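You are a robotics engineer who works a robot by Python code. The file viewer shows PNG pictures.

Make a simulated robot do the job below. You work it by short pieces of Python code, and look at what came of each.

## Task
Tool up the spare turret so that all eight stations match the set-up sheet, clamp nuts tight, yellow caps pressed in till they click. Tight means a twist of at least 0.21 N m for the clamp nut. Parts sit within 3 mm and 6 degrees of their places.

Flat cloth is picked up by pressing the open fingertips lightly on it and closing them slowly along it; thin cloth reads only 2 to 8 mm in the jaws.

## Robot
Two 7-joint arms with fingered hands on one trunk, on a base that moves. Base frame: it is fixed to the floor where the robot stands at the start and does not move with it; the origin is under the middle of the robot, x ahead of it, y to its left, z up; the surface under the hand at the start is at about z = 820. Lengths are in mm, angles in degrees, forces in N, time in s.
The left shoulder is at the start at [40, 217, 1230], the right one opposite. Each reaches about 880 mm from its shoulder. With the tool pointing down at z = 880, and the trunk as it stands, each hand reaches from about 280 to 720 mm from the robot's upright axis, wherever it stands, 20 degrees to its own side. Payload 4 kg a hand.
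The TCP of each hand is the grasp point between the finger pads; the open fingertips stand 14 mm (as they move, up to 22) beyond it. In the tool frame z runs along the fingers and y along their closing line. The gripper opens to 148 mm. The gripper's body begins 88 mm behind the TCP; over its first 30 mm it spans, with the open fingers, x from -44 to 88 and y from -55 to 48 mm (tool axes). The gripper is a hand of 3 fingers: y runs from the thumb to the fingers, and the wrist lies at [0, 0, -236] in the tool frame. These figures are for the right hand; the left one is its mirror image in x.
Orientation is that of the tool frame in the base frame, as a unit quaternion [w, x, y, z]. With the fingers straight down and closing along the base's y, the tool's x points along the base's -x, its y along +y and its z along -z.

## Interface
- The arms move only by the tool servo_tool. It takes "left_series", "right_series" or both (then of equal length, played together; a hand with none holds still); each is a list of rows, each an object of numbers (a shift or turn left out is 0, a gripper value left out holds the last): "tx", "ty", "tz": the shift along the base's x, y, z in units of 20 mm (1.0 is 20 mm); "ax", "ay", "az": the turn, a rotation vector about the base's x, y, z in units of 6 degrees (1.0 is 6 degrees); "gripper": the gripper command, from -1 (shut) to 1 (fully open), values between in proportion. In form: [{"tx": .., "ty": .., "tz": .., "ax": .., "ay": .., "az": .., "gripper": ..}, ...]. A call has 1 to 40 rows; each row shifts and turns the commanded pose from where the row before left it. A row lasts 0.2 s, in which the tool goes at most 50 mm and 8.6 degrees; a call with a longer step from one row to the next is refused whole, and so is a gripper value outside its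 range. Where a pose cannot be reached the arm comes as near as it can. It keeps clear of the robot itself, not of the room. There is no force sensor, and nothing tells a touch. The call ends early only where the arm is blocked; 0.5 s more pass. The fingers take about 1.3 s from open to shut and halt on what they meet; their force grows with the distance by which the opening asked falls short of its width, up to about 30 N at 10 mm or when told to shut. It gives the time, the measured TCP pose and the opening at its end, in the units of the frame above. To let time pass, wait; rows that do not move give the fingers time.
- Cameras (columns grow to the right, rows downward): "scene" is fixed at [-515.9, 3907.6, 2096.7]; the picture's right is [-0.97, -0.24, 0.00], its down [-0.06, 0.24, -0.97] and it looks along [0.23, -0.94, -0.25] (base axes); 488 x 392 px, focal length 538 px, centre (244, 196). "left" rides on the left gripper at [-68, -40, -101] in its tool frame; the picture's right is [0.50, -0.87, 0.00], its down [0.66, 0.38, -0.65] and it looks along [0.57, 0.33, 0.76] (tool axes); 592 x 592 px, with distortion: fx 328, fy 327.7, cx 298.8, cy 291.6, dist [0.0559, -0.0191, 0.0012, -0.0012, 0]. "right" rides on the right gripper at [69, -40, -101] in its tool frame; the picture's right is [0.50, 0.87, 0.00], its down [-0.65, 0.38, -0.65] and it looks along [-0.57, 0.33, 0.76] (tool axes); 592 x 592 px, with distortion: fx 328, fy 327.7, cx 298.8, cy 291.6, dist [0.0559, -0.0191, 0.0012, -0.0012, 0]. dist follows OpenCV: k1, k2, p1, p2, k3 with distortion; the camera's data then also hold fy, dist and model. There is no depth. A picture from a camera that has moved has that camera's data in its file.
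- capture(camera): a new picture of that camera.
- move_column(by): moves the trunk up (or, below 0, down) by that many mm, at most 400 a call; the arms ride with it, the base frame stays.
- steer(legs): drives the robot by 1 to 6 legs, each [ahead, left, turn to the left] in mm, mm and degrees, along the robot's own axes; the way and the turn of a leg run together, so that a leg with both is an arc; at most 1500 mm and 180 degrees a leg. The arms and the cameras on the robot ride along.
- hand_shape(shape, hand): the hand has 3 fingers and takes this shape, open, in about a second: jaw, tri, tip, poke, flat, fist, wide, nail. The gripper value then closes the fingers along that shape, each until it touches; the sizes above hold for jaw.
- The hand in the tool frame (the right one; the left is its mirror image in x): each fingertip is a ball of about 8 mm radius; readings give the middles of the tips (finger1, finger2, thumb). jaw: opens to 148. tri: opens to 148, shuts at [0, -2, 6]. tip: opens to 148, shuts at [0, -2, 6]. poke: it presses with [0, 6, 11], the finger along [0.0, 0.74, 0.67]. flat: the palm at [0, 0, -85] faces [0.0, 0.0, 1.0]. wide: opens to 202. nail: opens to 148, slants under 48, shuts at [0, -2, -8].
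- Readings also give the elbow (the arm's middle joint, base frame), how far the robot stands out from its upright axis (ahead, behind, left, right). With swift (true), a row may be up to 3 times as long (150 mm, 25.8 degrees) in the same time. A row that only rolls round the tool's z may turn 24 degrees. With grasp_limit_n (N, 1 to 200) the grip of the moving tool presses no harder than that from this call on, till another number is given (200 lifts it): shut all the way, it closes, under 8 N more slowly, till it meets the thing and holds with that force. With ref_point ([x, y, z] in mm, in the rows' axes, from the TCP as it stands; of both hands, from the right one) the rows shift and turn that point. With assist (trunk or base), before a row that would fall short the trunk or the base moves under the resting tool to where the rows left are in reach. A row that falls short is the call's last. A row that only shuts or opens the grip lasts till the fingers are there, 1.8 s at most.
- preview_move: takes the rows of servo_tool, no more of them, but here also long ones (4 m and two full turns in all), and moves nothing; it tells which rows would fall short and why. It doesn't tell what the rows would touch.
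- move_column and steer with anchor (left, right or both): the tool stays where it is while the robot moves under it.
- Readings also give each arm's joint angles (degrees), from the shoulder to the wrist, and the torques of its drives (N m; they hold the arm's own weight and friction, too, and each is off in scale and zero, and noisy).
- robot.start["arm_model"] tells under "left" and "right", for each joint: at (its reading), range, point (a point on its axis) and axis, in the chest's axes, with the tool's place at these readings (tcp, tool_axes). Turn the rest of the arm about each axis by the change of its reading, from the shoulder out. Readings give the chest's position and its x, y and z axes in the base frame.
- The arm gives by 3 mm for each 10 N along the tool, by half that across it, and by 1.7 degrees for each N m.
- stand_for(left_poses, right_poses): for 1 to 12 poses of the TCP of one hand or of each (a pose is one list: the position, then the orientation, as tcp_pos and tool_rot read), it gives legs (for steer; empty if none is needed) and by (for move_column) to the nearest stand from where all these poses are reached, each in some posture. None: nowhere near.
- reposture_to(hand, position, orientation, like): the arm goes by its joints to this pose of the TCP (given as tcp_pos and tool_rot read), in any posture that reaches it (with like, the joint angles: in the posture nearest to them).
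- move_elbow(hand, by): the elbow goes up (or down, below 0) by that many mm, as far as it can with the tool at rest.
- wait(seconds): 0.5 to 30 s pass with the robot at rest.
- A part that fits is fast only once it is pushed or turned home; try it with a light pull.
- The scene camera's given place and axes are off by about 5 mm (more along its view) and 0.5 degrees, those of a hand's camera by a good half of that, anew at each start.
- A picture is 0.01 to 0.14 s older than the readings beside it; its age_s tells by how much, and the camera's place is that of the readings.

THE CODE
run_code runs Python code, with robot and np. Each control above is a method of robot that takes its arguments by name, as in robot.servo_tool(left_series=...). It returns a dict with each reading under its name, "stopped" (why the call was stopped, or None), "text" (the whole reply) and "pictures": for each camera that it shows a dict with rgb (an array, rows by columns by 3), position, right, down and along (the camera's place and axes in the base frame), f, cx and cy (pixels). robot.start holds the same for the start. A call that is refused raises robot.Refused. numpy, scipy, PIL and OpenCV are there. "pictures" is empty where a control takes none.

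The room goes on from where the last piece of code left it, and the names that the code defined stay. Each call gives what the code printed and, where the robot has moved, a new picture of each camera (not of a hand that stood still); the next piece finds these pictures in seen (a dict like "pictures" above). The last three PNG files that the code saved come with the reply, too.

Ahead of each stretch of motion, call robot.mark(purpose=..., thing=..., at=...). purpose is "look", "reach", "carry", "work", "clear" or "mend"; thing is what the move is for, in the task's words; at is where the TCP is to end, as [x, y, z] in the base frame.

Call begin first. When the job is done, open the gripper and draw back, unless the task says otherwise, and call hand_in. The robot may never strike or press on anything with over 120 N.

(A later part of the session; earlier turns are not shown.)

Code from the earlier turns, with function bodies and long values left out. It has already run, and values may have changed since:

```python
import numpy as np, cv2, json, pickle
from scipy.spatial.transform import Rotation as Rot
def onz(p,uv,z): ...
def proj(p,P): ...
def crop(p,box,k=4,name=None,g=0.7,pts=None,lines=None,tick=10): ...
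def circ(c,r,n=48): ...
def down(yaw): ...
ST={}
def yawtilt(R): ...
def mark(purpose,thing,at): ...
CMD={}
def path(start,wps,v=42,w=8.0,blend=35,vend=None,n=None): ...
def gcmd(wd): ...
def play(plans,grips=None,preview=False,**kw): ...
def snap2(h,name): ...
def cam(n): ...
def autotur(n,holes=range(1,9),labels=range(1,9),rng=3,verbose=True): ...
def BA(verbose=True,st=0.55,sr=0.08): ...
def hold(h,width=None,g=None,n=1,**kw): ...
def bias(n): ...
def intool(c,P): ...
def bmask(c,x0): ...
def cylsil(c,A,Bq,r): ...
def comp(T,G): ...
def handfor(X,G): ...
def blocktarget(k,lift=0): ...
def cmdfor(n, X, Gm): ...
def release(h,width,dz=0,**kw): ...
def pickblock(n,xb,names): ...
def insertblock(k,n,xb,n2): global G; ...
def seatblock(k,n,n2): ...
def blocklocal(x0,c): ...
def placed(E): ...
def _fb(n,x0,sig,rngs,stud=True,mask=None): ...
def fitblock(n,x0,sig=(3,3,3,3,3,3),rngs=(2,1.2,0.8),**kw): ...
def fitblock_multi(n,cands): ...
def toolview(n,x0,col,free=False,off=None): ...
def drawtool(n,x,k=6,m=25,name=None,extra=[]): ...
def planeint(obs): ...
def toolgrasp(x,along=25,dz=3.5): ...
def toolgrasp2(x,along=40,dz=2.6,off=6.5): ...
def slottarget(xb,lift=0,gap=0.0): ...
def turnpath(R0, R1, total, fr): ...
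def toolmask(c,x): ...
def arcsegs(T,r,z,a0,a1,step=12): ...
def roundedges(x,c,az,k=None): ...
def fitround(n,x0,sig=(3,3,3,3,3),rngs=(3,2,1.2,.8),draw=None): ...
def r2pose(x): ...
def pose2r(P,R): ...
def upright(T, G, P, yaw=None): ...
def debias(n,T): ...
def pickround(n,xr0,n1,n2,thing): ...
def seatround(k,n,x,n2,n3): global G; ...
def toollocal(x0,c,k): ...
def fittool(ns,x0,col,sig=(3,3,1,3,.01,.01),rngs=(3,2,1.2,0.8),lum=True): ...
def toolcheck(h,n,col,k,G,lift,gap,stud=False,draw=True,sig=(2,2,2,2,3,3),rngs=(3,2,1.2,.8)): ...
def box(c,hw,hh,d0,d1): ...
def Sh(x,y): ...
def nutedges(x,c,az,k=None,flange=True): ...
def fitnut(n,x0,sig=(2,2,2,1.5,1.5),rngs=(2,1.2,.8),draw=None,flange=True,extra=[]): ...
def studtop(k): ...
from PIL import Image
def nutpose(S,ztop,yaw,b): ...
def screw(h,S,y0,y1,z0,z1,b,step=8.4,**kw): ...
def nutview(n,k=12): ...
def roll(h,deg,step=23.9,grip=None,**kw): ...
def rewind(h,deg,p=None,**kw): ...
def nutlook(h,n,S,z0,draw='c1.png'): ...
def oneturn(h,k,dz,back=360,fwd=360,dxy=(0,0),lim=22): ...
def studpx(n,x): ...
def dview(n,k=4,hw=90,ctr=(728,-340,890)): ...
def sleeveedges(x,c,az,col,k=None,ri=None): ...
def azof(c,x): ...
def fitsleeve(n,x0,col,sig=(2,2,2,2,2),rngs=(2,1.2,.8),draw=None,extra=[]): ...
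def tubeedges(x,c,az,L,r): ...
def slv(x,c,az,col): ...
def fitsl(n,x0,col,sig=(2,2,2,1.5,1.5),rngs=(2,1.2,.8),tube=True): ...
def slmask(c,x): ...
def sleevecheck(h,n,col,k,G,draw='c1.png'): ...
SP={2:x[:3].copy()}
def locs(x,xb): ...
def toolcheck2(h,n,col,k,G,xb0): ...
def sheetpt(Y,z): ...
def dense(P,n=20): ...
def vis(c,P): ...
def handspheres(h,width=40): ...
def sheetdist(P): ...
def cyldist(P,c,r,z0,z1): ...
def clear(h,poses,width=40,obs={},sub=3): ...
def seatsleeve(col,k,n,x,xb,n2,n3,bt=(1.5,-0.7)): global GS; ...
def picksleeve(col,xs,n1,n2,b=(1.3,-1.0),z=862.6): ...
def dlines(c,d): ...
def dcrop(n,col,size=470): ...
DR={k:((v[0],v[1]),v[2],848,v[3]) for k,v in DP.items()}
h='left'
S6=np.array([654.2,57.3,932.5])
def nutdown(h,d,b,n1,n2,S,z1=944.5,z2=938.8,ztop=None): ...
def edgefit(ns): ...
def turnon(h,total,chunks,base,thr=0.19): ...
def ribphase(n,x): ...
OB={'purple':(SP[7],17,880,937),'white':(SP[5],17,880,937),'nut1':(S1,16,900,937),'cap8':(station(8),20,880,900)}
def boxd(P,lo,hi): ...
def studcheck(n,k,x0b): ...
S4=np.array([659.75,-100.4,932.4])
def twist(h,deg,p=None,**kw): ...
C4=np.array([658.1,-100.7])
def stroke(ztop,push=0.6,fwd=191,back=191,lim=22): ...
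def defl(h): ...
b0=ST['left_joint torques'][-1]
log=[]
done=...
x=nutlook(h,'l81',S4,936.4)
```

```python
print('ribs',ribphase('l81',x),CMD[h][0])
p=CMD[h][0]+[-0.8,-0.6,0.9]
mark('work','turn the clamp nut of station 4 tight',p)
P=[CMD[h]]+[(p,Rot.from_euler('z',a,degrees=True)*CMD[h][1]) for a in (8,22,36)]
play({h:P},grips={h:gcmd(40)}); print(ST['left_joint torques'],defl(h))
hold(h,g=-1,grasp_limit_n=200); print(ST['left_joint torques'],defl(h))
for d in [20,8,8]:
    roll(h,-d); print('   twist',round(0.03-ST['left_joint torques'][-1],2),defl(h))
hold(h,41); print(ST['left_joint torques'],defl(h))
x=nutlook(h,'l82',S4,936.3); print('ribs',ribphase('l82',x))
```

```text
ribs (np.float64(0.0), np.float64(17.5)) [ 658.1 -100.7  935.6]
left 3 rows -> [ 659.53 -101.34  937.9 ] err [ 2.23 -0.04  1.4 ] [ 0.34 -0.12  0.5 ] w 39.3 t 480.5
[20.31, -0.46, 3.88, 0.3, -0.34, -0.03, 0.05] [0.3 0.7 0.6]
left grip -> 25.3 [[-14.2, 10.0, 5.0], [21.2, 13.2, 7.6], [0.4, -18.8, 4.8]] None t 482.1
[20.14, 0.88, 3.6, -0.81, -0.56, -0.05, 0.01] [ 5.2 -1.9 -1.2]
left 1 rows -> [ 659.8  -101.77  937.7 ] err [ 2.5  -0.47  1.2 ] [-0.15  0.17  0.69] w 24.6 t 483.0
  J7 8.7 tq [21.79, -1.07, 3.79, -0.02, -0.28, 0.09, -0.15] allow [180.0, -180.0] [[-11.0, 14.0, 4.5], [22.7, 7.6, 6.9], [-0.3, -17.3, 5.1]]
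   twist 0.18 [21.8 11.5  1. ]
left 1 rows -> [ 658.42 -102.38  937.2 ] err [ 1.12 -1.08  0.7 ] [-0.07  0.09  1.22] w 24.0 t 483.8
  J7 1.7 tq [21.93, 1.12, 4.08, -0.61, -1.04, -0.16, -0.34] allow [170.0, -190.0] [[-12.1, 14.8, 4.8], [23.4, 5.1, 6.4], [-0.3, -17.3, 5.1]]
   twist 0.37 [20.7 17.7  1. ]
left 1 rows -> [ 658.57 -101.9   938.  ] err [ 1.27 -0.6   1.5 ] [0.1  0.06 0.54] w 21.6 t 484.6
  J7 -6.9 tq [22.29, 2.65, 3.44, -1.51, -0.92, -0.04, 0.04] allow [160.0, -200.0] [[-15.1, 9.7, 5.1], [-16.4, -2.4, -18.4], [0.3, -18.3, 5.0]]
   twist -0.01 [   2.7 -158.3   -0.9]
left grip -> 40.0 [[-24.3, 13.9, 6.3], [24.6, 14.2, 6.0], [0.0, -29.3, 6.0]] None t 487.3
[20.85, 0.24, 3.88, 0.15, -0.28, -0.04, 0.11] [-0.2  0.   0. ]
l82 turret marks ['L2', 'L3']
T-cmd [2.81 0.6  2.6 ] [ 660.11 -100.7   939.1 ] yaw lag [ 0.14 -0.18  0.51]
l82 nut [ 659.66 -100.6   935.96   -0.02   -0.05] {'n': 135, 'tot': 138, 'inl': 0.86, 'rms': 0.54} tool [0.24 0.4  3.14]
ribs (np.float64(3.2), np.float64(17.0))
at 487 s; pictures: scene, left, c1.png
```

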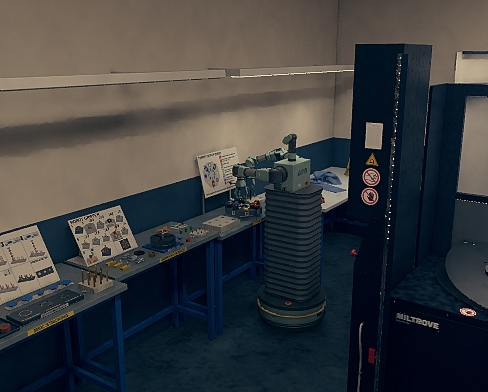

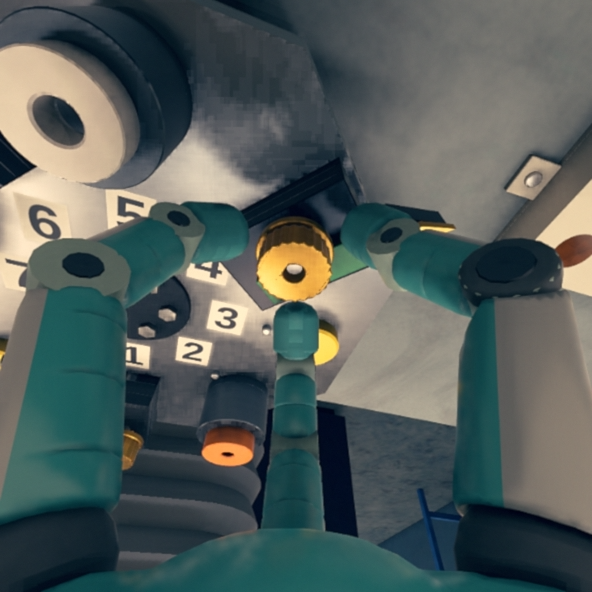

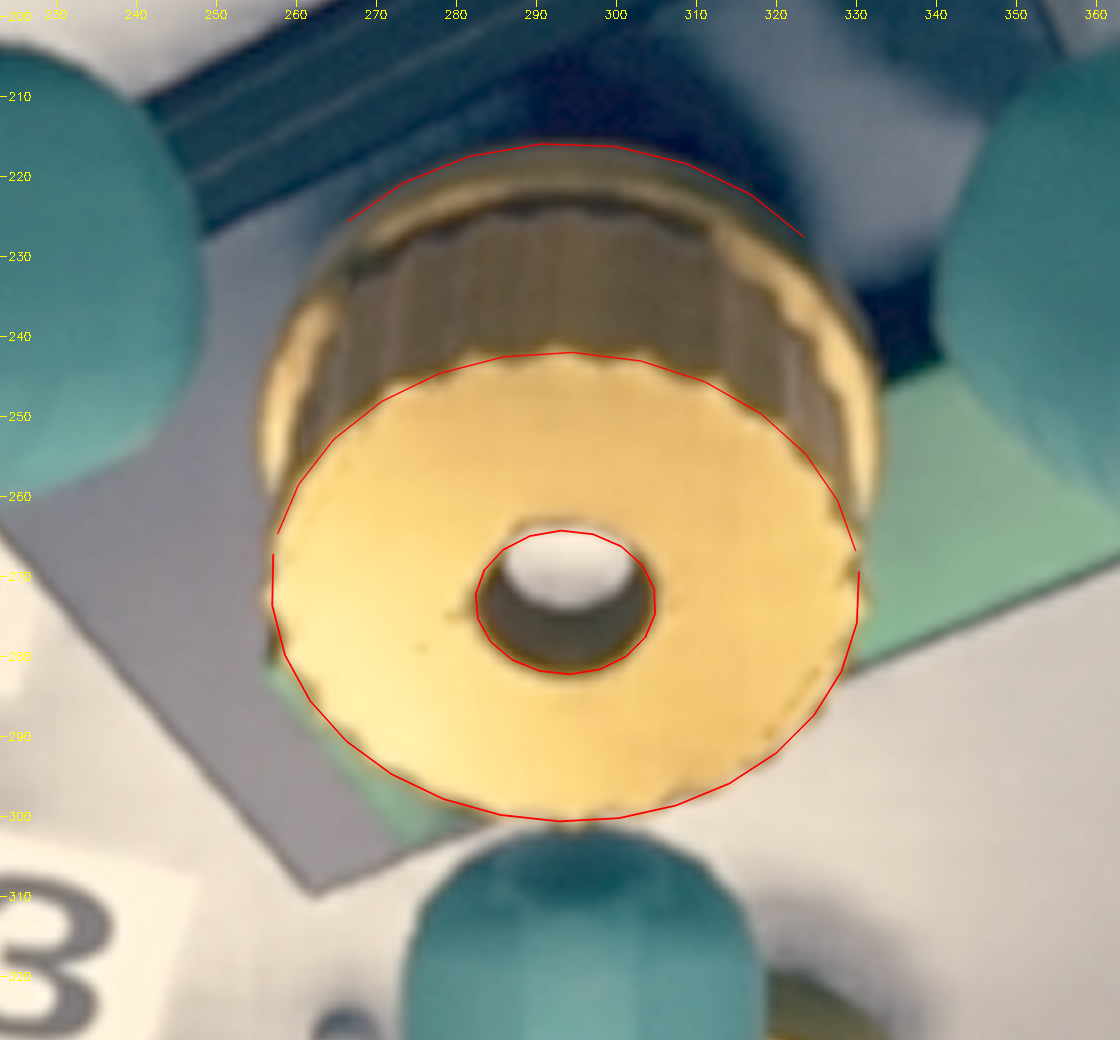

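```python
p,R=CMD[h]; y0=yawtilt(R)[0]; print(p,y0)
c=cam('l82'); p=p+np.r_[(x[:2]-c['T'][0][:2])*0.6,0.0]
mark('mend','grip the clamp nut of station 4 anew',p)
rewind(h,118-y0,p,grips={h:gcmd(35)})
snap2(h,'l83'); x=fitnut('l83',x,sig=(1,1,1,.05,.05)); print('ribs',ribphase('l83',x),bias('l83'),ST['left_gripper_width'])
mark('work','turn the clamp nut of station 4 tight',p)
hold(h,g=-1,grasp_limit_n=26); print(ST['left_joint torques'],defl(h))
rad=np.hypot(*np.array(ST['left_fingertips'])[:,:2].T); print(rad)
if rad.max()<22:
    for d in [17,7,6,6]:
        roll(h,-d); tw=0.03-ST['left_joint torques'][-1]; print('   twist',round(tw,2),defl(h))
        if tw>0.31 or np.abs(defl(h)[:2]).max()>23: break
    snap2(h,'l84')['cmd']=None
    hold(h,41,grasp_limit_n=200); print(ST['left_joint torques'],defl(h))
    x=nutlook(h,'l85',S4,936.3); print('ribs',ribphase('l85',x))
    Image.fromarray(cam('l84')['rgb'][150:400,170:420]).resize((1000,1000),Image.LANCZOS).save('c2.png')
```

```text
[ 657.3 -101.3  936.5] 47.0
left 4 rows -> [659.96 -99.59 937.3 ] err [2.93 1.65 0.8 ] [0.16 0.43 0.6 ] w 34.2 t 489.4
  J7 61.6 tq [20.29, -0.58, 3.39, 0.64, -0.38, -0.03, 0.07] allow [230.0, -130.0]
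l83 nut [659.39 -99.99 935.63  -0.03  -0.05] {'n': 132, 'tot': 138, 'inl': 0.82, 'rms': 0.49} tool [-0.1 -0.1  1.6]
ribs (np.float64(5.5), np.float64(7.8)) [2.33 1.1  0.73] 34.2
left grip -> 24.9 [[-15.4, 8.7, 4.7], [16.5, 8.8, 5.1], [0.5, -18.8, 5.2]] None t 491.1
[21.94, -0.42, 4.58, 1.26, -0.16, 0.09, -0.01] [-0.5  1.9 -1.5]
[17.69 18.7  18.81]
left 1 rows -> [ 660.75 -100.58  935.9 ] err [ 3.71  0.66 -0.6 ] [0.06 0.1  0.56] w 24.8 t 491.9
  J7 45.9 tq [22.45, -2.7, 4.86, 0.81, -0.16, -0.63, -0.13] allow [220.0, -140.0] [[-13.3, 12.5, 4.6], [19.0, 6.6, 5.0], [0.5, -18.8, 5.2]]
   twist 0.16 [13.2 10.8 -1.5]
left 1 rows -> [ 659.72 -102.44  937.9 ] err [ 2.69 -1.2   1.4 ] [0.25 0.38 0.63] w 24.8 t 492.7
  J7 39.1 tq [23.02, 0.14, 4.99, 1.13, -0.34, 0.26, -0.15] allow [210.0, -150.0] [[-13.2, 13.0, 4.9], [17.1, 5.2, 4.8], [0.5, -18.8, 5.2]]
   twist 0.18 [14.6 13.1 -1.5]
left 1 rows -> [ 657.73 -103.7   937.1 ] err [ 0.7  -2.46  0.6 ] [0.43 0.4  1.22] w 24.4 t 493.5
  J7 33.2 tq [22.97, -0.02, 4.47, 0.4, -0.7, -0.91, -0.09] allow [200.0, -160.0] [[-13.8, 12.4, 5.1], [6.7, 16.2, 1.8], [0.2, -21.1, 4.5]]
   twist 0.12 [ 11.9 -37.5  -0.5]
left grip -> 40.4 [[-25.2, 15.0, 5.8], [24.9, 13.4, 6.4], [0.0, -29.1, 6.0]] None t 495.2
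[19.72, -0.71, 3.51, -0.26, -0.38, -0.06, 0.11] [0.8 1.7 0. ]
l85 turret marks []
T-cmd [ 2.55 -0.14  1.16] [ 659.58 -101.38  937.66] yaw lag [0.32 0.26 0.46]
l85 nut [ 659.7  -101.12  935.49    0.     -0.03] {'n': 130, 'tot': 138, 'inl': 0.72, 'rms': 0.65} tool [-0.25 -0.12  2.18]
ribs (np.float64(0.6), np.float64(10.1))
at 495 s; pictures: scene, left, c1.png, c2.png
```

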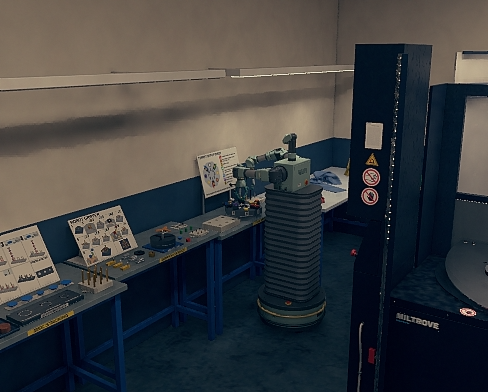

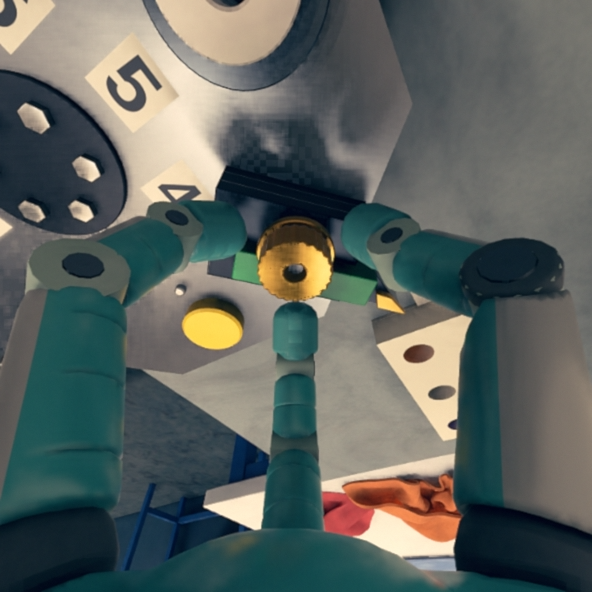

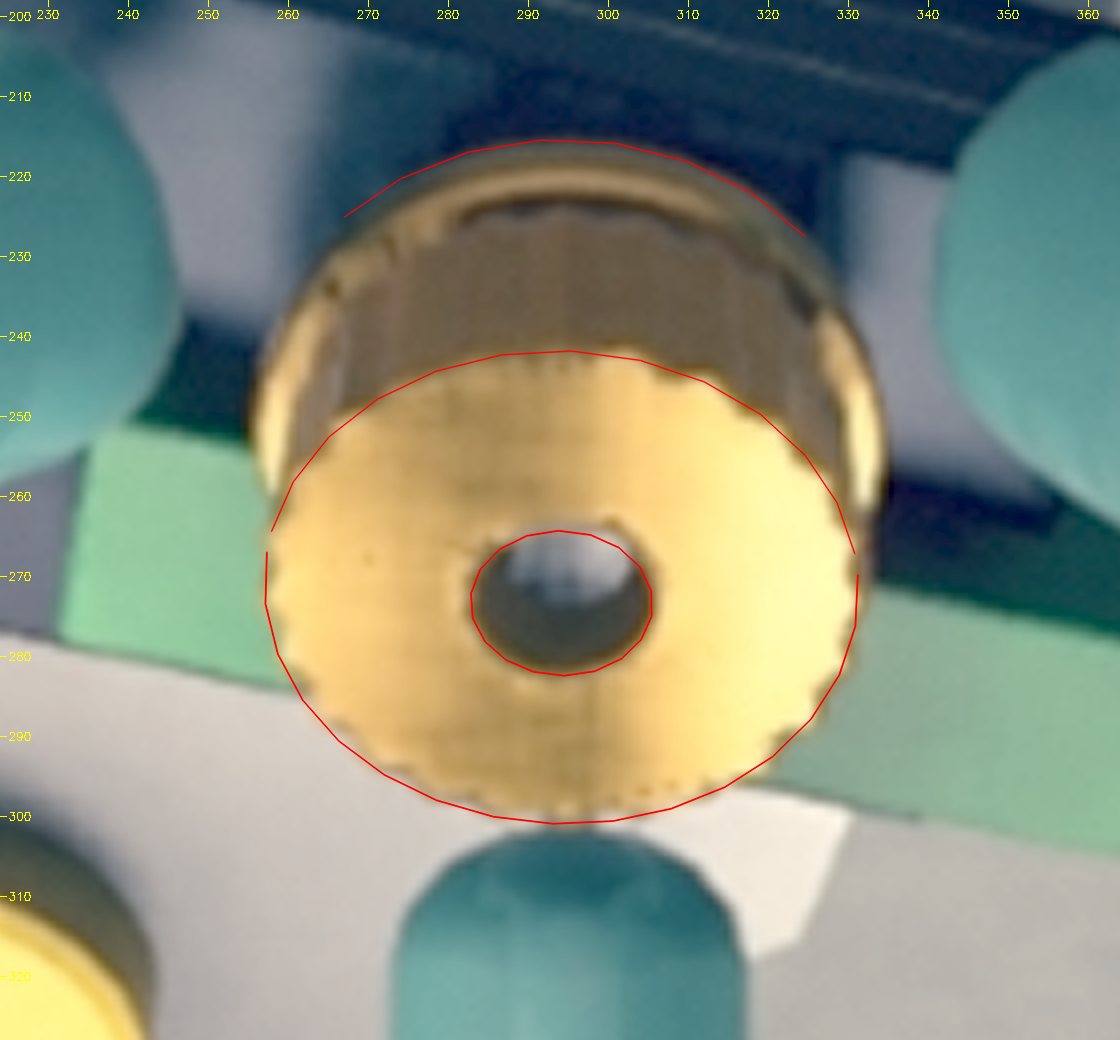

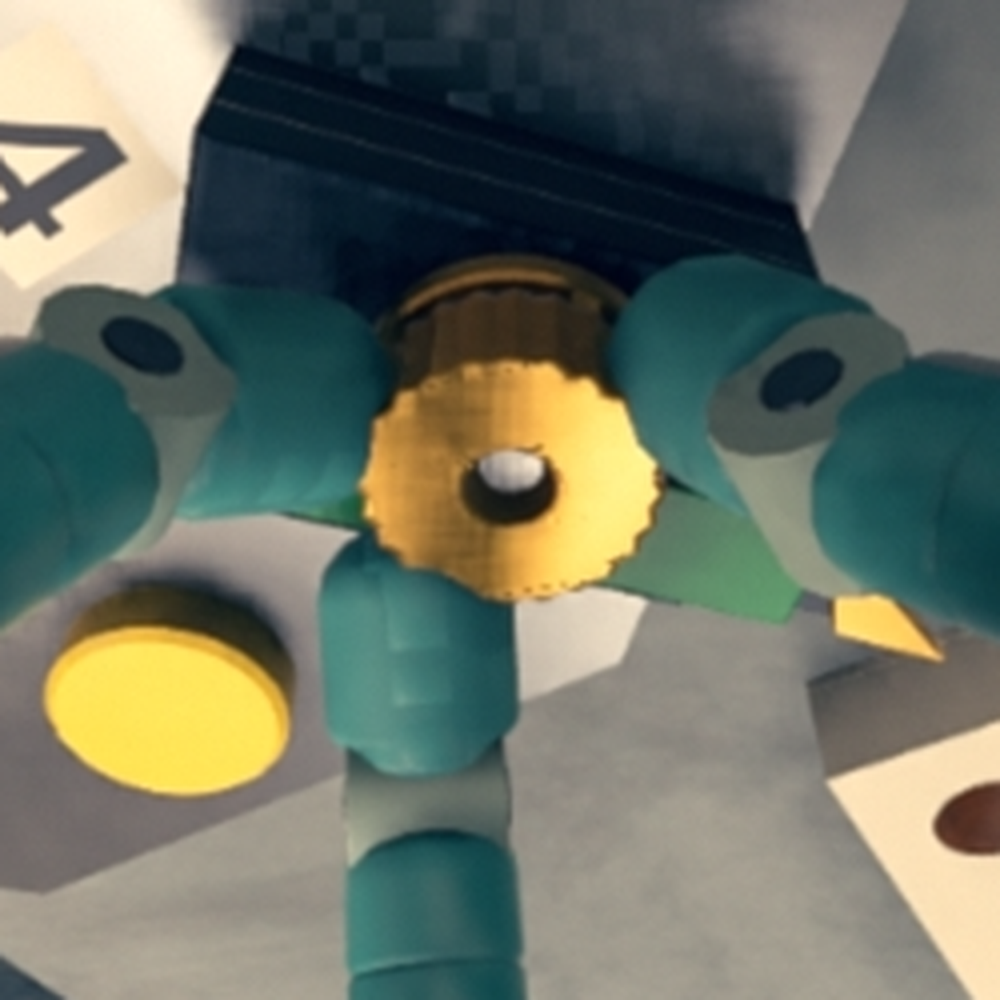

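```python
def ribsil(n,x0,arcs=((-55,55),(110,250)),ret=False):
    c=bmask(cam(n),None); az=azof(c,x0); x=np.array(x0,float)
    im=c['rgb'].astype(np.float32); rs=np.arange(12.4,15.8,0.05); out=[]; prof=[]
    for a0,a1 in arcs:
        a=np.radians(np.arange(az+a0,az+a1,0.75)); A,Rr=np.meshgrid(a,rs,indexing='ij')
        u=proj(c,np.c_[x[0]+(Rr*np.cos(A)).ravel(),x[1]+(Rr*np.sin(A)).ravel(),np.full(A.size,x[2])]).astype(np.float32).reshape(A.shape+(2,))
        v=cv2.remap(im,u[...,0],u[...,1],cv2.INTER_CUBIC); m=cv2.remap(c['mask'].astype(np.float32),u[...,0],u[...,1],cv2.INTER_LINEAR).max(1)<0.1
        ch=v[...,0]-v[...,2] if a0>0 else v.mean(2)
        ins=ch[:,:8].mean(1,keepdims=True); outs=ch[:,-8:].mean(1,keepdims=True); con=(ins-outs)[:,0]
        r=rs[0]+np.clip((ch-outs)/np.where(abs(ins-outs)<1,1,ins-outs),0,1).sum(1)*0.05
        ok=m&(abs(con)>25); aa=a[ok]; r=r[ok]
        if len(aa)<40: out.append(None); continue
        t=(aa-aa.mean()); M=np.c_[np.vander(t,6),np.cos(24*aa),np.sin(24*aa)]; k,*_=np.linalg.lstsq(M,r,rcond=None)
        out.append((round(float(np.degrees(np.arctan2(k[-1],k[-2]))/24%15),1),round(float(np.hypot(k[-1],k[-2])),2),len(aa)))
    return out
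import io,contextlib
def qfit(n,S,z):
    with contextlib.redirect_stdout(io.StringIO()): return fitnut(n,np.r_[S[:2],z,0,0],sig=(2,2,2,.05,.05),rngs=(4,2,1.2,.8))
for n in ['l79','l80','l81','l82','l83','l84','l85']:
    x=qfit(n,S4,936.2); print(n,np.round(x[:3],1),round(yawtilt(cam(n)['T'][1])[0],1),ribsil(n,x))
for n in ['l61','l62','l63','l64','l65']:
    x=qfit(n,S6,936.2); print(n,np.round(x[:3],1),round(yawtilt(cam(n)['T'][1])[0],1),ribsil(n,x))
```

```text
l79 [ 659.8 -100.7  936.8] 47.5 [(5.4, 0.31, 79), (5.5, 0.14, 187)]
l80 [ 659.3 -101.8  936.1] 48.2 [(0.1, 0.34, 77), (15.0, 0.14, 187)]
l81 [ 659.7 -101.3  936.1] 47.6 [(0.3, 0.28, 147), (0.3, 0.13, 187)]
l82 [ 659.6 -100.6  935.9] 47.5 [(3.7, 0.28, 147), (3.8, 0.12, 187)]
l83 [ 659.4 -100.   935.6] 118.5 [(4.5, 0.2, 147), (3.3, 0.11, 187)]
l84 [ 659.  -101.9  935.7] 89.2 [(13.1, 0.25, 95), (12.7, 0.09, 103)]
l85 [ 659.6 -101.5  934.9] 88.5 [(14.7, 0.19, 147), (14.1, 0.13, 187)]
l61 [655.5  57.3 936.7] -12.5 [(1.6, 0.34, 114), (1.9, 0.18, 86)]
l62 [653.3  58.5 936.3] -12.5 [(5.1, 0.3, 145), (5.1, 0.15, 187)]
l63 [653.4  58.5 935.3] -12.6 [(4.8, 0.34, 137), (5.1, 0.13, 187)]
l64 [654.7  56.6 937.4] -50.9 [(0.5, 0.38, 98), (1.6, 0.16, 187)]
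l65 [654.   57.8 936. ] -51.6 [(1.0, 0.36, 120), (2.1, 0.15, 187)]
at 495 s; pictures: none, as the robot has not moved
```

```python
snap2(h,'l86'); x=qfit('l86',S4,936.2); print(ST['t'],cam('l86').get('t'),np.round(x[:3],1),ribsil('l86',x))
def nuttop(n,S,size=440):
    x=qfit(n,S,936.2); c=cam(n); g=np.linspace(-17,17,size); X,Yy=np.meshgrid(g,-g)
    u=proj(c,np.c_[x[0]+X.ravel(),x[1]+Yy.ravel(),np.full(X.size,x[2])]).astype(np.float32).reshape(size,size,2)
    im=cv2.remap(c['rgb'],u[...,0],u[...,1],cv2.INTER_CUBIC).astype(np.float32).mean(2)
    hp=np.clip(128+7*(cv2.GaussianBlur(im,(0,0),2)-cv2.GaussianBlur(im,(0,0),12)),0,255).astype(np.uint8)
    return cv2.putText(np.dstack([hp]*3).copy(),n,(5,20),0,0.7,(255,255,0),2)
ims=[nuttop(n,S4) for n in ['l79','l80','l81','l82','l83','l86']]
Image.fromarray(np.vstack([np.hstack(ims[:3]),np.hstack(ims[3:])])).save('c1.png')
```

```text
495.2 None [ 658.8 -101.4  934.6] [(14.5, 0.19, 147), (14.1, 0.13, 187)]
at 495 s; pictures: c1.png
```

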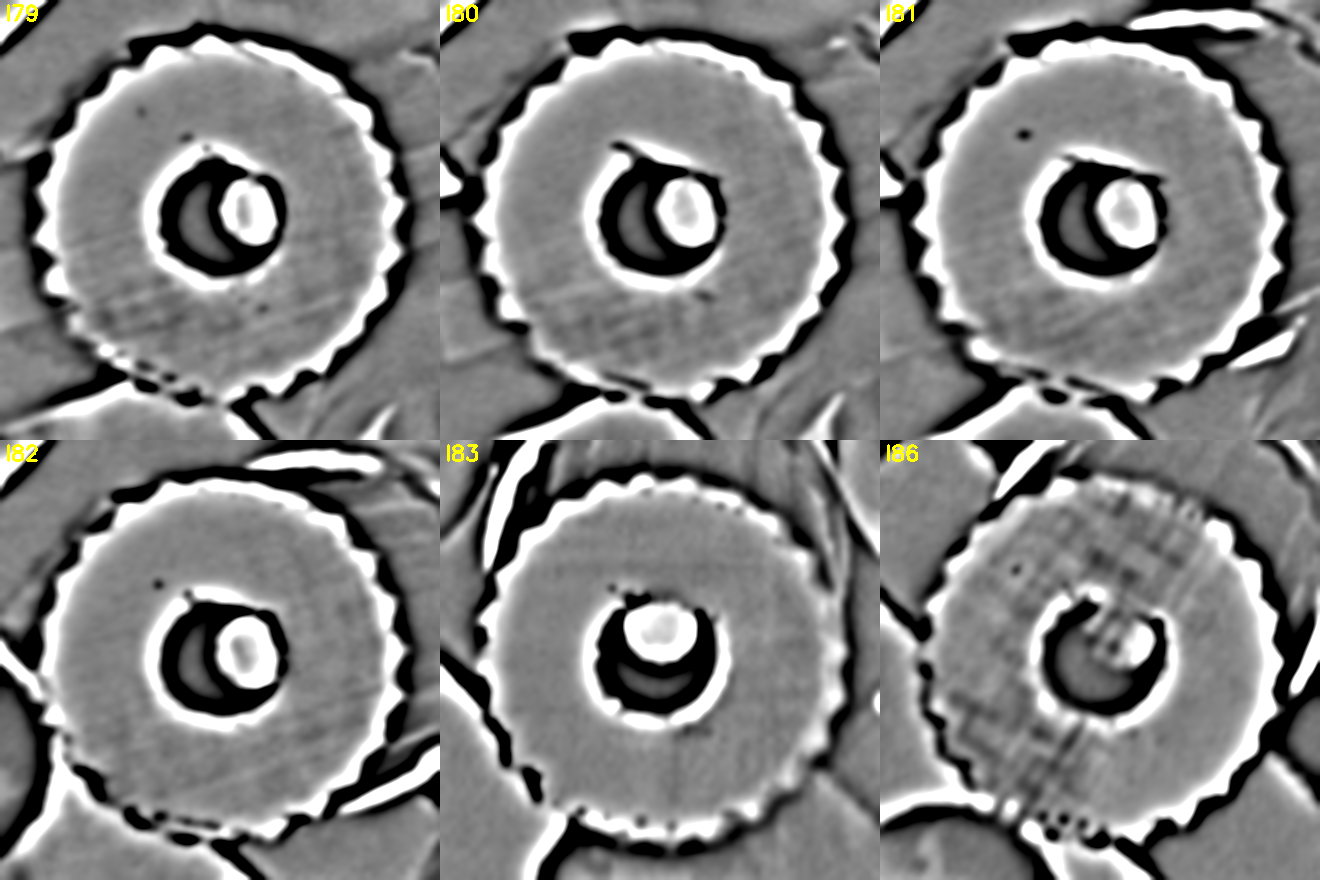

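```python
p,R=CMD[h]; y0=yawtilt(R)[0]; print(p,y0)
def finaltwist(k,S,p,yaw,n1,n2,n3,deg=36):
    y0=yawtilt(CMD[h][1])[0]
    mark('mend','tighten the clamp nut of station %d again'%k,p)
    if yaw is not None: rewind(h,(yaw-y0)%360,p,grips={h:gcmd(35)})
    snap2(h,n1); x=qfit(n1,S,936.2); loc=intool(cam(n1),x[:3]); print('nut in tool',loc,'ribs',ribsil(n1,x),ST['left_gripper_width'])
    if np.hypot(*loc[:2])>1.6 or not -1.2<loc[2]<1.8: print('off'); return x
    hold(h,g=-1,grasp_limit_n=200); print(ST['left_joint torques'],defl(h))
    rad=np.hypot(*np.array(ST['left_fingertips'])[:,:2].T)
    if rad.max()<22: roll(h,-deg,step=18.1); print('   twist',round(0.03-ST['left_joint torques'][-1],2),defl(h))
    else: print('a finger stopped short',rad)
    hold(h,41); print(ST['left_joint torques'],defl(h))
    snap2(h,n3); x=qfit(n3,S,936.2); print('ribs',ribsil(n3,x),np.round(x[:3],1)); return x
x=finaltwist(4,S4,np.array([657.2,-101.2,935.6]),118,'l87','l88','l89')
```

```text
[ 657.03 -101.24  936.5 ] 88.0
left 2 rows -> [ 658.44 -101.84  937.7 ] err [ 1.24 -0.64  2.1 ] [0.12 0.32 0.6 ] w 34.9 t 496.9
  J7 61.5 tq [19.51, -0.2, 3.8, 0.55, -0.35, -0.08, 0.08] allow [230.0, -130.0]
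nut in tool [-0.3  -1.4   0.32] ribs [(0.3, 0.21, 147), (14.0, 0.12, 187)] 34.9
left grip -> 24.9 [[-16.5, 10.2, 5.1], [16.1, 10.2, 4.7], [-0.5, -18.2, 5.0]] None t 498.1
[20.39, -0.86, 4.22, 1.62, -0.11, 0.12, 0.07] [ 1.7 -2.4  1.6]
left 2 rows -> [ 660.61 -101.37  934.7 ] err [ 3.41 -0.17 -0.9 ] [0.56 0.14 1.03] w 24.5 t 499.1
  J7 27.7 tq [20.44, -2.25, 4.37, 1.13, 0.09, 0.33, -0.19] allow [200.0, -160.0] [[-10.1, 15.8, 3.9], [18.6, 0.6, 3.9], [-0.5, -18.2, 5.0]]
   twist 0.22 [27.4 28.2  1.6]
left grip -> 41.5 [[-23.3, 15.0, 6.3], [24.1, 12.0, 4.4], [0.0, -28.5, 5.8]] None t 500.2
[20.4, 0.4, 3.68, -0.22, -0.41, -0.04, 0.01] [2.8 3.5 0. ]
ribs [(13.5, 0.17, 147), (13.0, 0.12, 187)] [ 659.  -101.2  936.2]
at 500 s; pictures: scene, left
```

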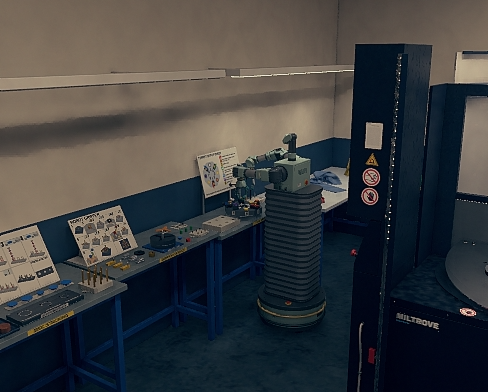

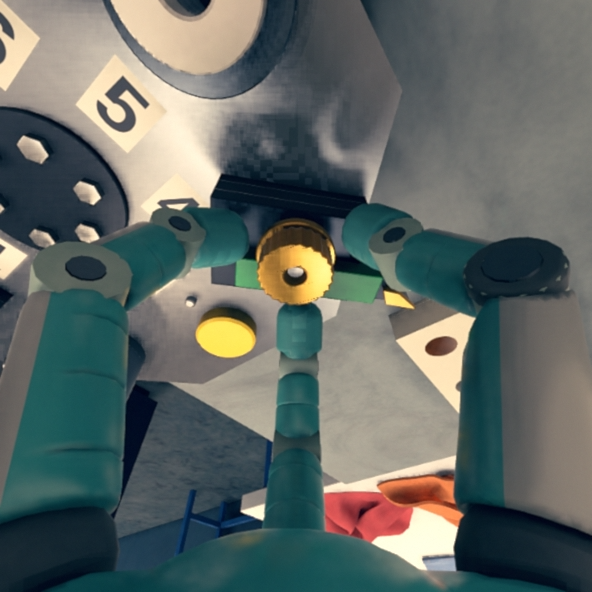

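```python
p,R=CMD[h]; t=np.array([652.4,56.9,935.4]); Rn=down(88)
wps=[(p+[0,0,28],None),(t+[0,-6,29],Rn),(t+[0,0,12],Rn),(t,Rn)]
P=path(CMD[h],wps,v=30,blend=12,vend=0.3); OB['nut4']=(S4,14.3,900,936.3); OB['nut6']=(S6,14.3,900,936.3)
cl=clear(h,P,37,obs=OB); print(len(P),cl)
assert cl['white'][0]>7 and cl['sheet'][0]>10 and cl['nut4'][0]>2.5 and cl['nut6'][0]>2.5
mark('mend','tighten the clamp nut of station 6 again',t)
play({h:P},grips={h:[gcmd(41)]*4+[gcmd(36)]*(len(P)-4)})
x=finaltwist(6,S6,t,None,'l90','l91','l92')
```

```text
10 {'sheet': (31.6, [657, -101, 944]), 'purple': (28.9, [652, 57, 935]), 'white': (11.4, [655, -31, 964]), 'nut1': (138.6, [652, 57, 935]), 'cap8': (114.3, [652, 57, 935]), 'nut6': (1.8, [652, 57, 941]), 'nut4': (1.2, [657, -101, 936])}
Traceback (most recent call last):
  File "code176", line 5, in <module>
    assert cl['white'][0]>7 and cl['sheet'][0]>10 and cl['nut4'][0]>2.5 and cl['nut6'][0]>2.5
           ^^^^^^^^^^^^^^^^^^^^^^^^^^^^^^^^^^^^^^^^^^^^^^^^^^^^^^^^^^^^^^^^^^^^^^^^^^^^^^^^^^
AssertionError
at 500 s; pictures: none, as the robot has not moved
```

```python
cl=clear(h,[(q+[1.9,0.5,1.0],Q) for q,Q in P],37,obs=OB); print(cl)
assert cl['white'][0]>7 and cl['sheet'][0]>10 and cl['nut4'][0]>2.5 and cl['nut6'][0]>2.5
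mark('mend','tighten the clamp nut of station 6 again',t)
play({h:P},grips={h:[gcmd(41)]*4+[gcmd(36)]*(len(P)-4)})
x=finaltwist(6,S6,t,None,'l90','l91','l92',deg=32)
```

```text
{'sheet': (29.6, [659, -101, 945]), 'purple': (31.1, [654, 57, 936]), 'white': (12.4, [657, -31, 965]), 'nut1': (140.8, [654, 57, 936]), 'cap8': (116.2, [654, 57, 936]), 'nut6': (3.5, [654, 57, 936]), 'nut4': (3.0, [659, -101, 937])}
left 9 rows -> [656.09  56.08 936.4 ] err [ 3.69 -0.82  1.  ] [ 0.35 -0.11  0.24] w 34.7 t 502.4
nut in tool [-1.04  1.29  1.26] ribs [(0.6, 0.19, 147), (1.6, 0.12, 187)] 34.7
off
at 502 s; pictures: scene, left
```

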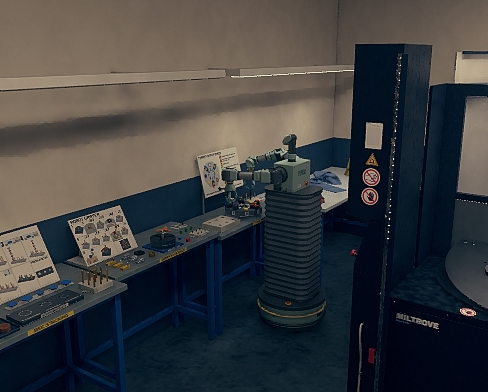

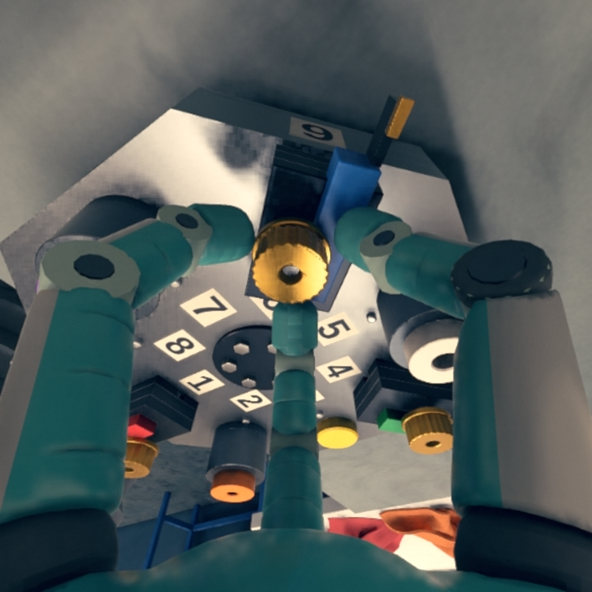

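```python
mark('mend','tighten the clamp nut of station 6 again',CMD[h][0])
hold(h,g=-1,grasp_limit_n=200); print(ST['left_joint torques'],defl(h))
rad=np.hypot(*np.array(ST['left_fingertips'])[:,:2].T); print(rad)
if rad.max()<22.5: roll(h,-32,step=16.1); print('   twist',round(0.04-ST['left_joint torques'][-1],2),defl(h))
hold(h,41); print(ST['left_joint torques'],defl(h))
snap2(h,'l92'); x=qfit('l92',S6,936.2); print('ribs',ribsil('l92',x),np.round(x[:3],1))
```

```text
left grip -> 22.4 [[-18.3, 11.3, 7.5], [16.5, 9.6, 5.8], [0.7, -19.8, 7.1]] None t 503.2
[18.94, -0.37, 4.4, 0.38, -0.23, -0.04, -0.01] [ 1.7 -0.2 -2. ]
[21.51 19.09 19.81]
left 2 rows -> [654.89  55.85 936.  ] err [ 2.49 -1.05  0.6 ] [ 0.14 -0.18  0.72] w 22.9 t 504.2
  J7 2.8 tq [19.9, 1.28, 4.35, 0.85, -0.29, 0.18, -0.21] allow [170.0, -190.0] [[-11.5, 16.9, 4.9], [17.9, 2.8, 3.4], [-0.6, -16.8, 5.0]]
   twist 0.25 [25.8 21.1  2. ]
left grip -> 41.2 [[-24.2, 14.9, 6.0], [25.7, 14.3, 6.1], [-0.3, -29.5, 5.9]] None t 505.6
[20.66, -0.67, 4.58, -0.37, -0.44, -0.14, 0.05] [1.6 0.9 0.6]
ribs [(1.9, 0.23, 147), (2.0, 0.11, 187)] [653.2  57.6 935.6]
at 506 s; pictures: scene, left
```

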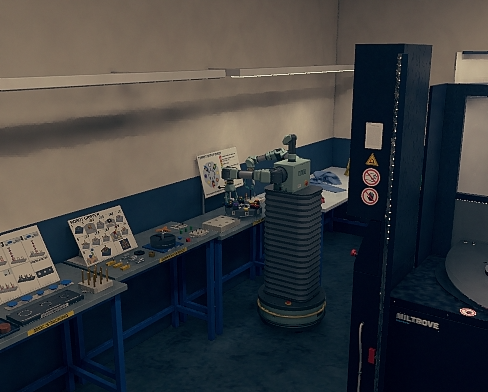

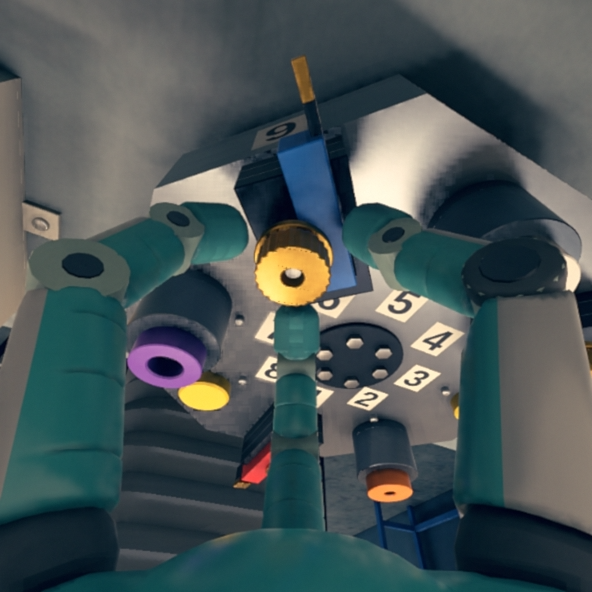

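```python
c0=cam('l92')
def camat(c0,T):
    Tp,TR=c0['T']; d=T[1]*TR.inv(); c=dict(c0); c['position']=T[0]+d.apply(c0['position']-Tp)
    for k in('right','down','along'): c[k]=d.apply(c0[k])
    c['T']=T; return c
for pos,yaw in [((450,280,985),150),((450,280,985),140),((470,290,985),135),((440,270,1000),145),((500,300,990),125)]:
    c=camat(c0,(np.array(pos,float),down(yaw)))
    print(pos,yaw,[np.round(proj(c,np.array([SP[k],SP[k]+[0,0,45]]))).astype(int).tolist() for k in(7,5,2)])
Image.fromarray(cam('a_l')['rgb']).save('c1.png')
```

```text
(450, 280, 985) 150 [[[312, 438], [313, 493]], [[342, 499], [346, 545]], [[168, 491], [154, 539]]]
(450, 280, 985) 140 [[[355, 435], [362, 490]], [[398, 495], [408, 542]], [[225, 496], [218, 543]]]
(470, 290, 985) 135 [[[352, 435], [359, 490]], [[407, 492], [418, 540]], [[236, 499], [229, 546]]]
(440, 270, 1000) 145 [[[346, 419], [352, 470]], [[379, 482], [386, 526]], [[210, 478], [201, 523]]]
(500, 300, 990) 125 [[[360, 427], [368, 481]], [[436, 481], [450, 529]], [[267, 499], [264, 544]]]
at 506 s; pictures: c1.png
```

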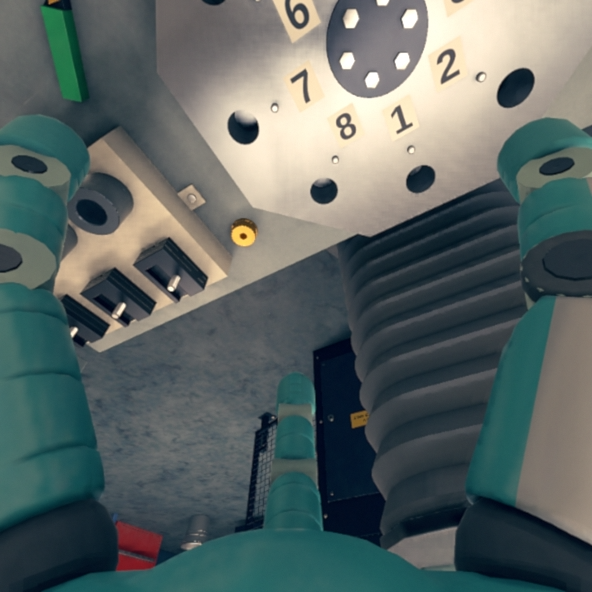

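```python
p,R=CMD[h]; t=np.array([440,275,1005.]); a=np.radians(143-30+180)
look=np.array([np.cos(a),np.sin(a),0]); Rp=Rot.from_rotvec(np.cross([0,0,-1.],look)*np.radians(10))*down(143)
c=camat(c0,(t,Rp)); print(Rp.apply([0,0,1]),[np.round(proj(c,np.array([SP[k],SP[k]+[0,0,45]]))).astype(int).tolist() for k in(7,5,2)])
wps=[(p+[0,0,34],None),(t,Rp)]
P=path(CMD[h],wps,blend=16,vend=0.6); cl=clear(h,[(q+[1.9,0.5,1.0],Q) for q,Q in P],41,obs=OB); print(len(P),cl)
pv=play({h:P},preview=True)
assert cl['purple'][0]>10 and cl['sheet'][0]>9 and 'every row' in pv['text']
mark('clear','left hand away from the turret',t)
play({h:P},grips={h:[gcmd(41)]*4+[gcmd(100)]*(len(P)-4)})
snap2(h,'l93'); autotur('l93'); BA(0); c=cam('l93')
crop(c,(130,280,470,540),4,'c1.png',g=0.7,lines=[circ(SP[k],17) for k in SP],tick=20)
```

```text
[ 0.07 -0.16 -0.98] [[[348, 373], [353, 418]], [[379, 421], [385, 458]], [[228, 420], [222, 457]]]
14 {'sheet': (16.3, [654, 57, 936]), 'purple': (25.1, [619, 94, 976]), 'white': (30.4, [654, 57, 936]), 'nut1': (128.7, [654, 57, 936]), 'cap8': (92.4, [587, 127, 982]), 'nut6': (5.5, [654, 57, 943]), 'nut4': (111.5, [654, 57, 936])}
13 rows; every row is in reach
left fingertips at the last pose, as now bent (base frame): [[485.0, 118.0, 998.0], [513.0, 78.0, 1005.0], [535.0, 122.0, 998.0]]
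left 13 rows -> [ 441.84  276.6  1007.5 ] err [1.84 1.6  2.5 ] [0.03 0.1  0.57] w 98.2 t 509.4
l93 turret marks ['L1', 'L2']
at 509 s; pictures: scene, left, c1.png
```

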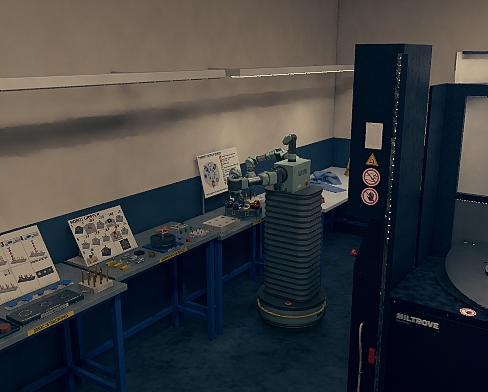

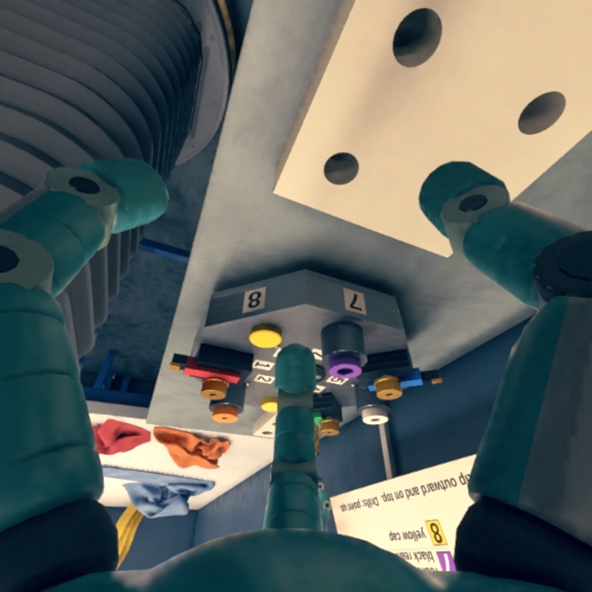

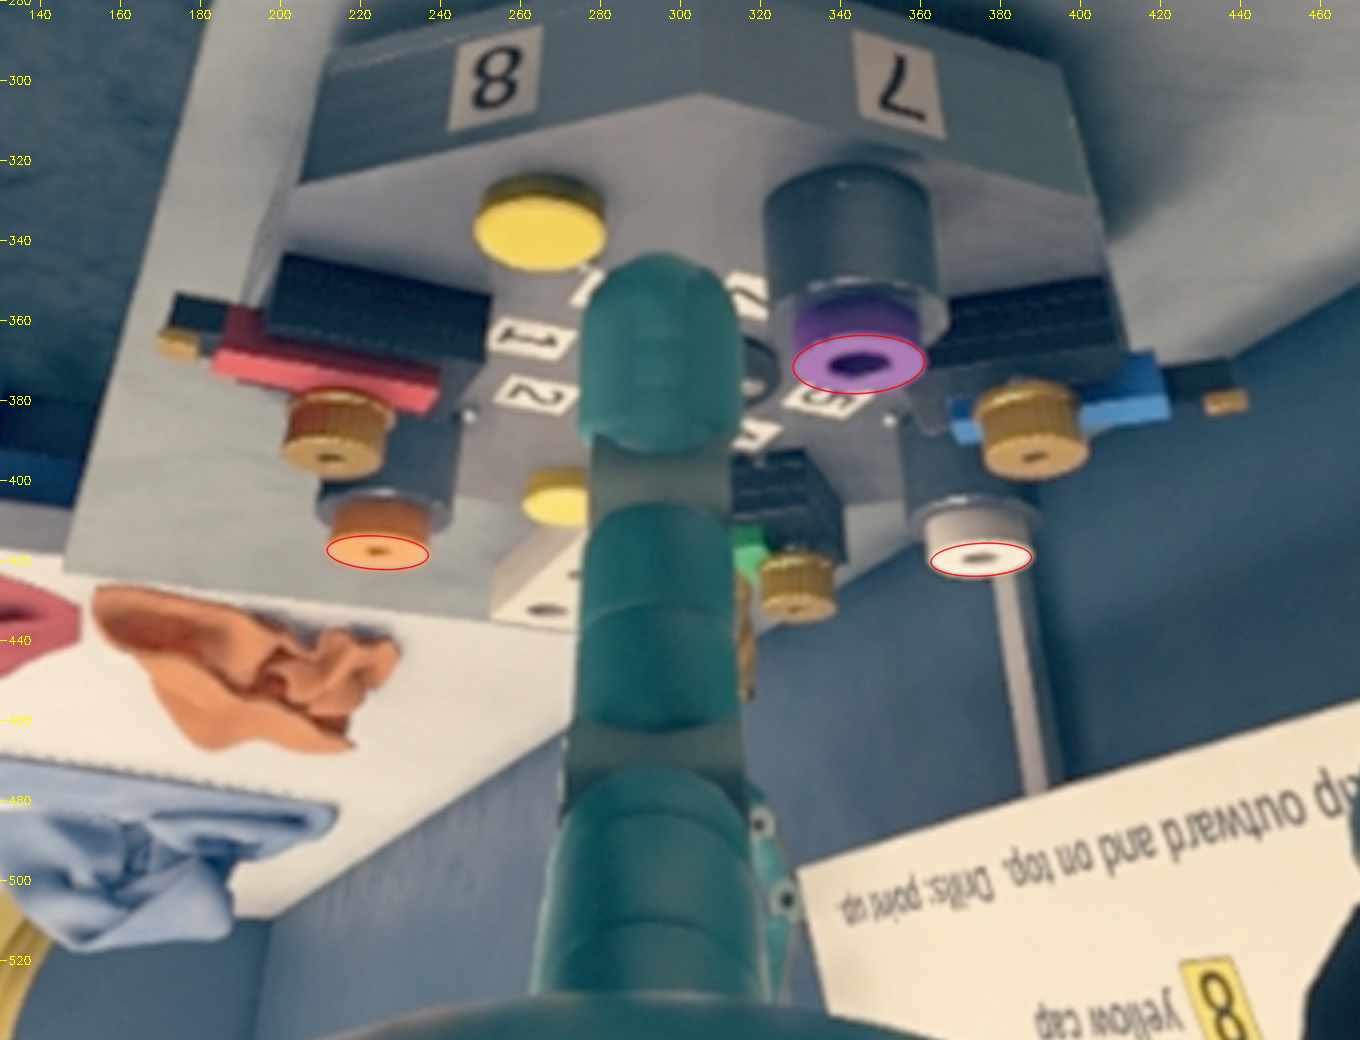

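```python
h='right'; snap2(h,'r78'); c=cam('r78'); print(bias('r78'),c['T'][0])
top=onz(c,(305.7,238.6),934.5); base=onz(cam('r77'),(303.6,170.3),848.5); print(onz(cam('r77'),(305.7,238.6),934.5),base)
def dedges(c,A,Bq,r,endA=False,endB=False):
    E=cylsil(c,A,Bq,r); return E
crop(c,(240,140,370,280),8,'c2.png',g=0.5,lines=dlines(c,[729.4,-359.5,8,934.5]))
t=np.array([729.3,-359.5,897.])-[2.4,-0.8,0.8]
print(clear(h,[(np.array([729.3,-359.5,z]),CMD[h][1]) for z in(960,897)],30,obs=DR))
```

```text
[ 1.97 -1.38 -0.76] [ 728.17 -359.58  959.24]
[ 729.45 -358.85  934.5 ] [ 729.71 -359.61  848.5 ]
{'sheet': (17.5, [729, -360, 897]), 'gold': (41.0, [729, -360, 897]), 'black': (5.5, [729, -360, 897]), 'silver': (19.1, [729, -360, 897])}
at 509 s; pictures: c2.png
```

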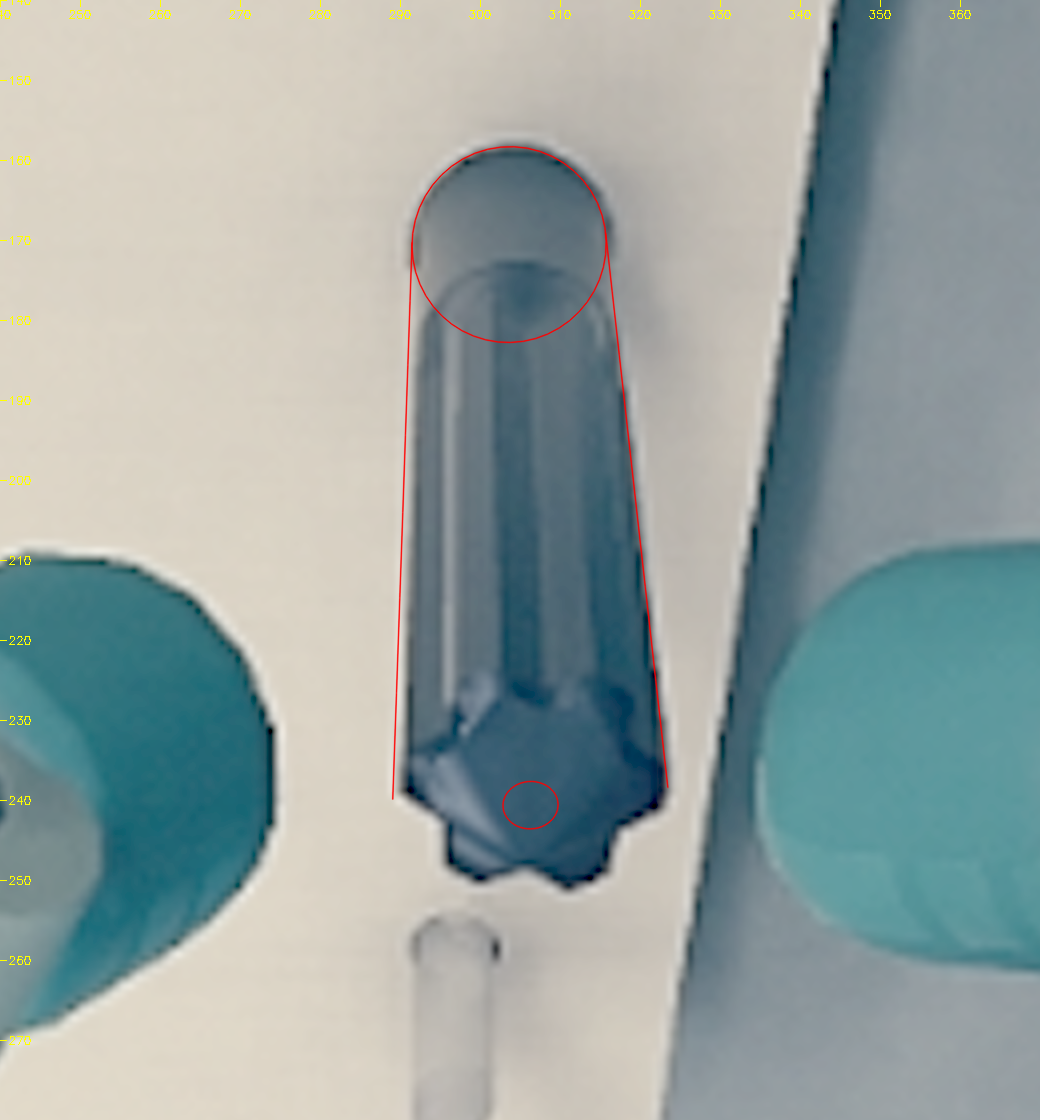

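```python
import inspect
c=cam('r78')
print(c['T'][0],yawtilt(c['T'][1]),bias('r78'))
print(c['tips'])
L=dlines(c,[729.4,-359.4,8,934.5])+dlines(c,[729.4,-289.2,6,922])+dlines(c,[729.4,-429.2,4,898])
crop(c,(0,0,592,592),2,'a.png',lines=L,tick=50)
crop(c,(180,200,440,460),4,'b.png',tick=20)
print(ST.keys())
print(ST['right_fingertips'],ST['right_gripper_width'])
```

```text
[ 728.17 -359.58  959.24] (-115.7, array([-0.1,  0.1])) [ 1.97 -1.38 -0.76]
[[ 19.9  12.2   5.3]
 [-19.1  10.4   5.7]
 [  0.1 -23.    5.7]]
dict_keys(['stopped', 'text', 't', 'left_tcp_pos', 'left_tool_rot', 'left_gripper_width', 'left_shape', 'left_fingertips', 'left_joint angles', 'left_joint torques', 'left_elbow', 'right_tcp_pos', 'right_tool_rot', 'right_gripper_width', 'right_shape', 'right_fingertips', 'right_joint angles', 'right_joint torques', 'right_elbow', 'trunk travel left (down, up)', 'robot x, y, heading', 'stands out', 'chest position', 'chest axes', 'arm_model', 'taken', "right joints allow a turn about the tool's z of", "left joints allow a turn about the tool's z of"])
[[19.9, 12.2, 5.3], [-19.1, 10.4, 5.7], [0.1, -23.0, 5.7]] 29.3
at 509 s; pictures: a.png, b.png
```

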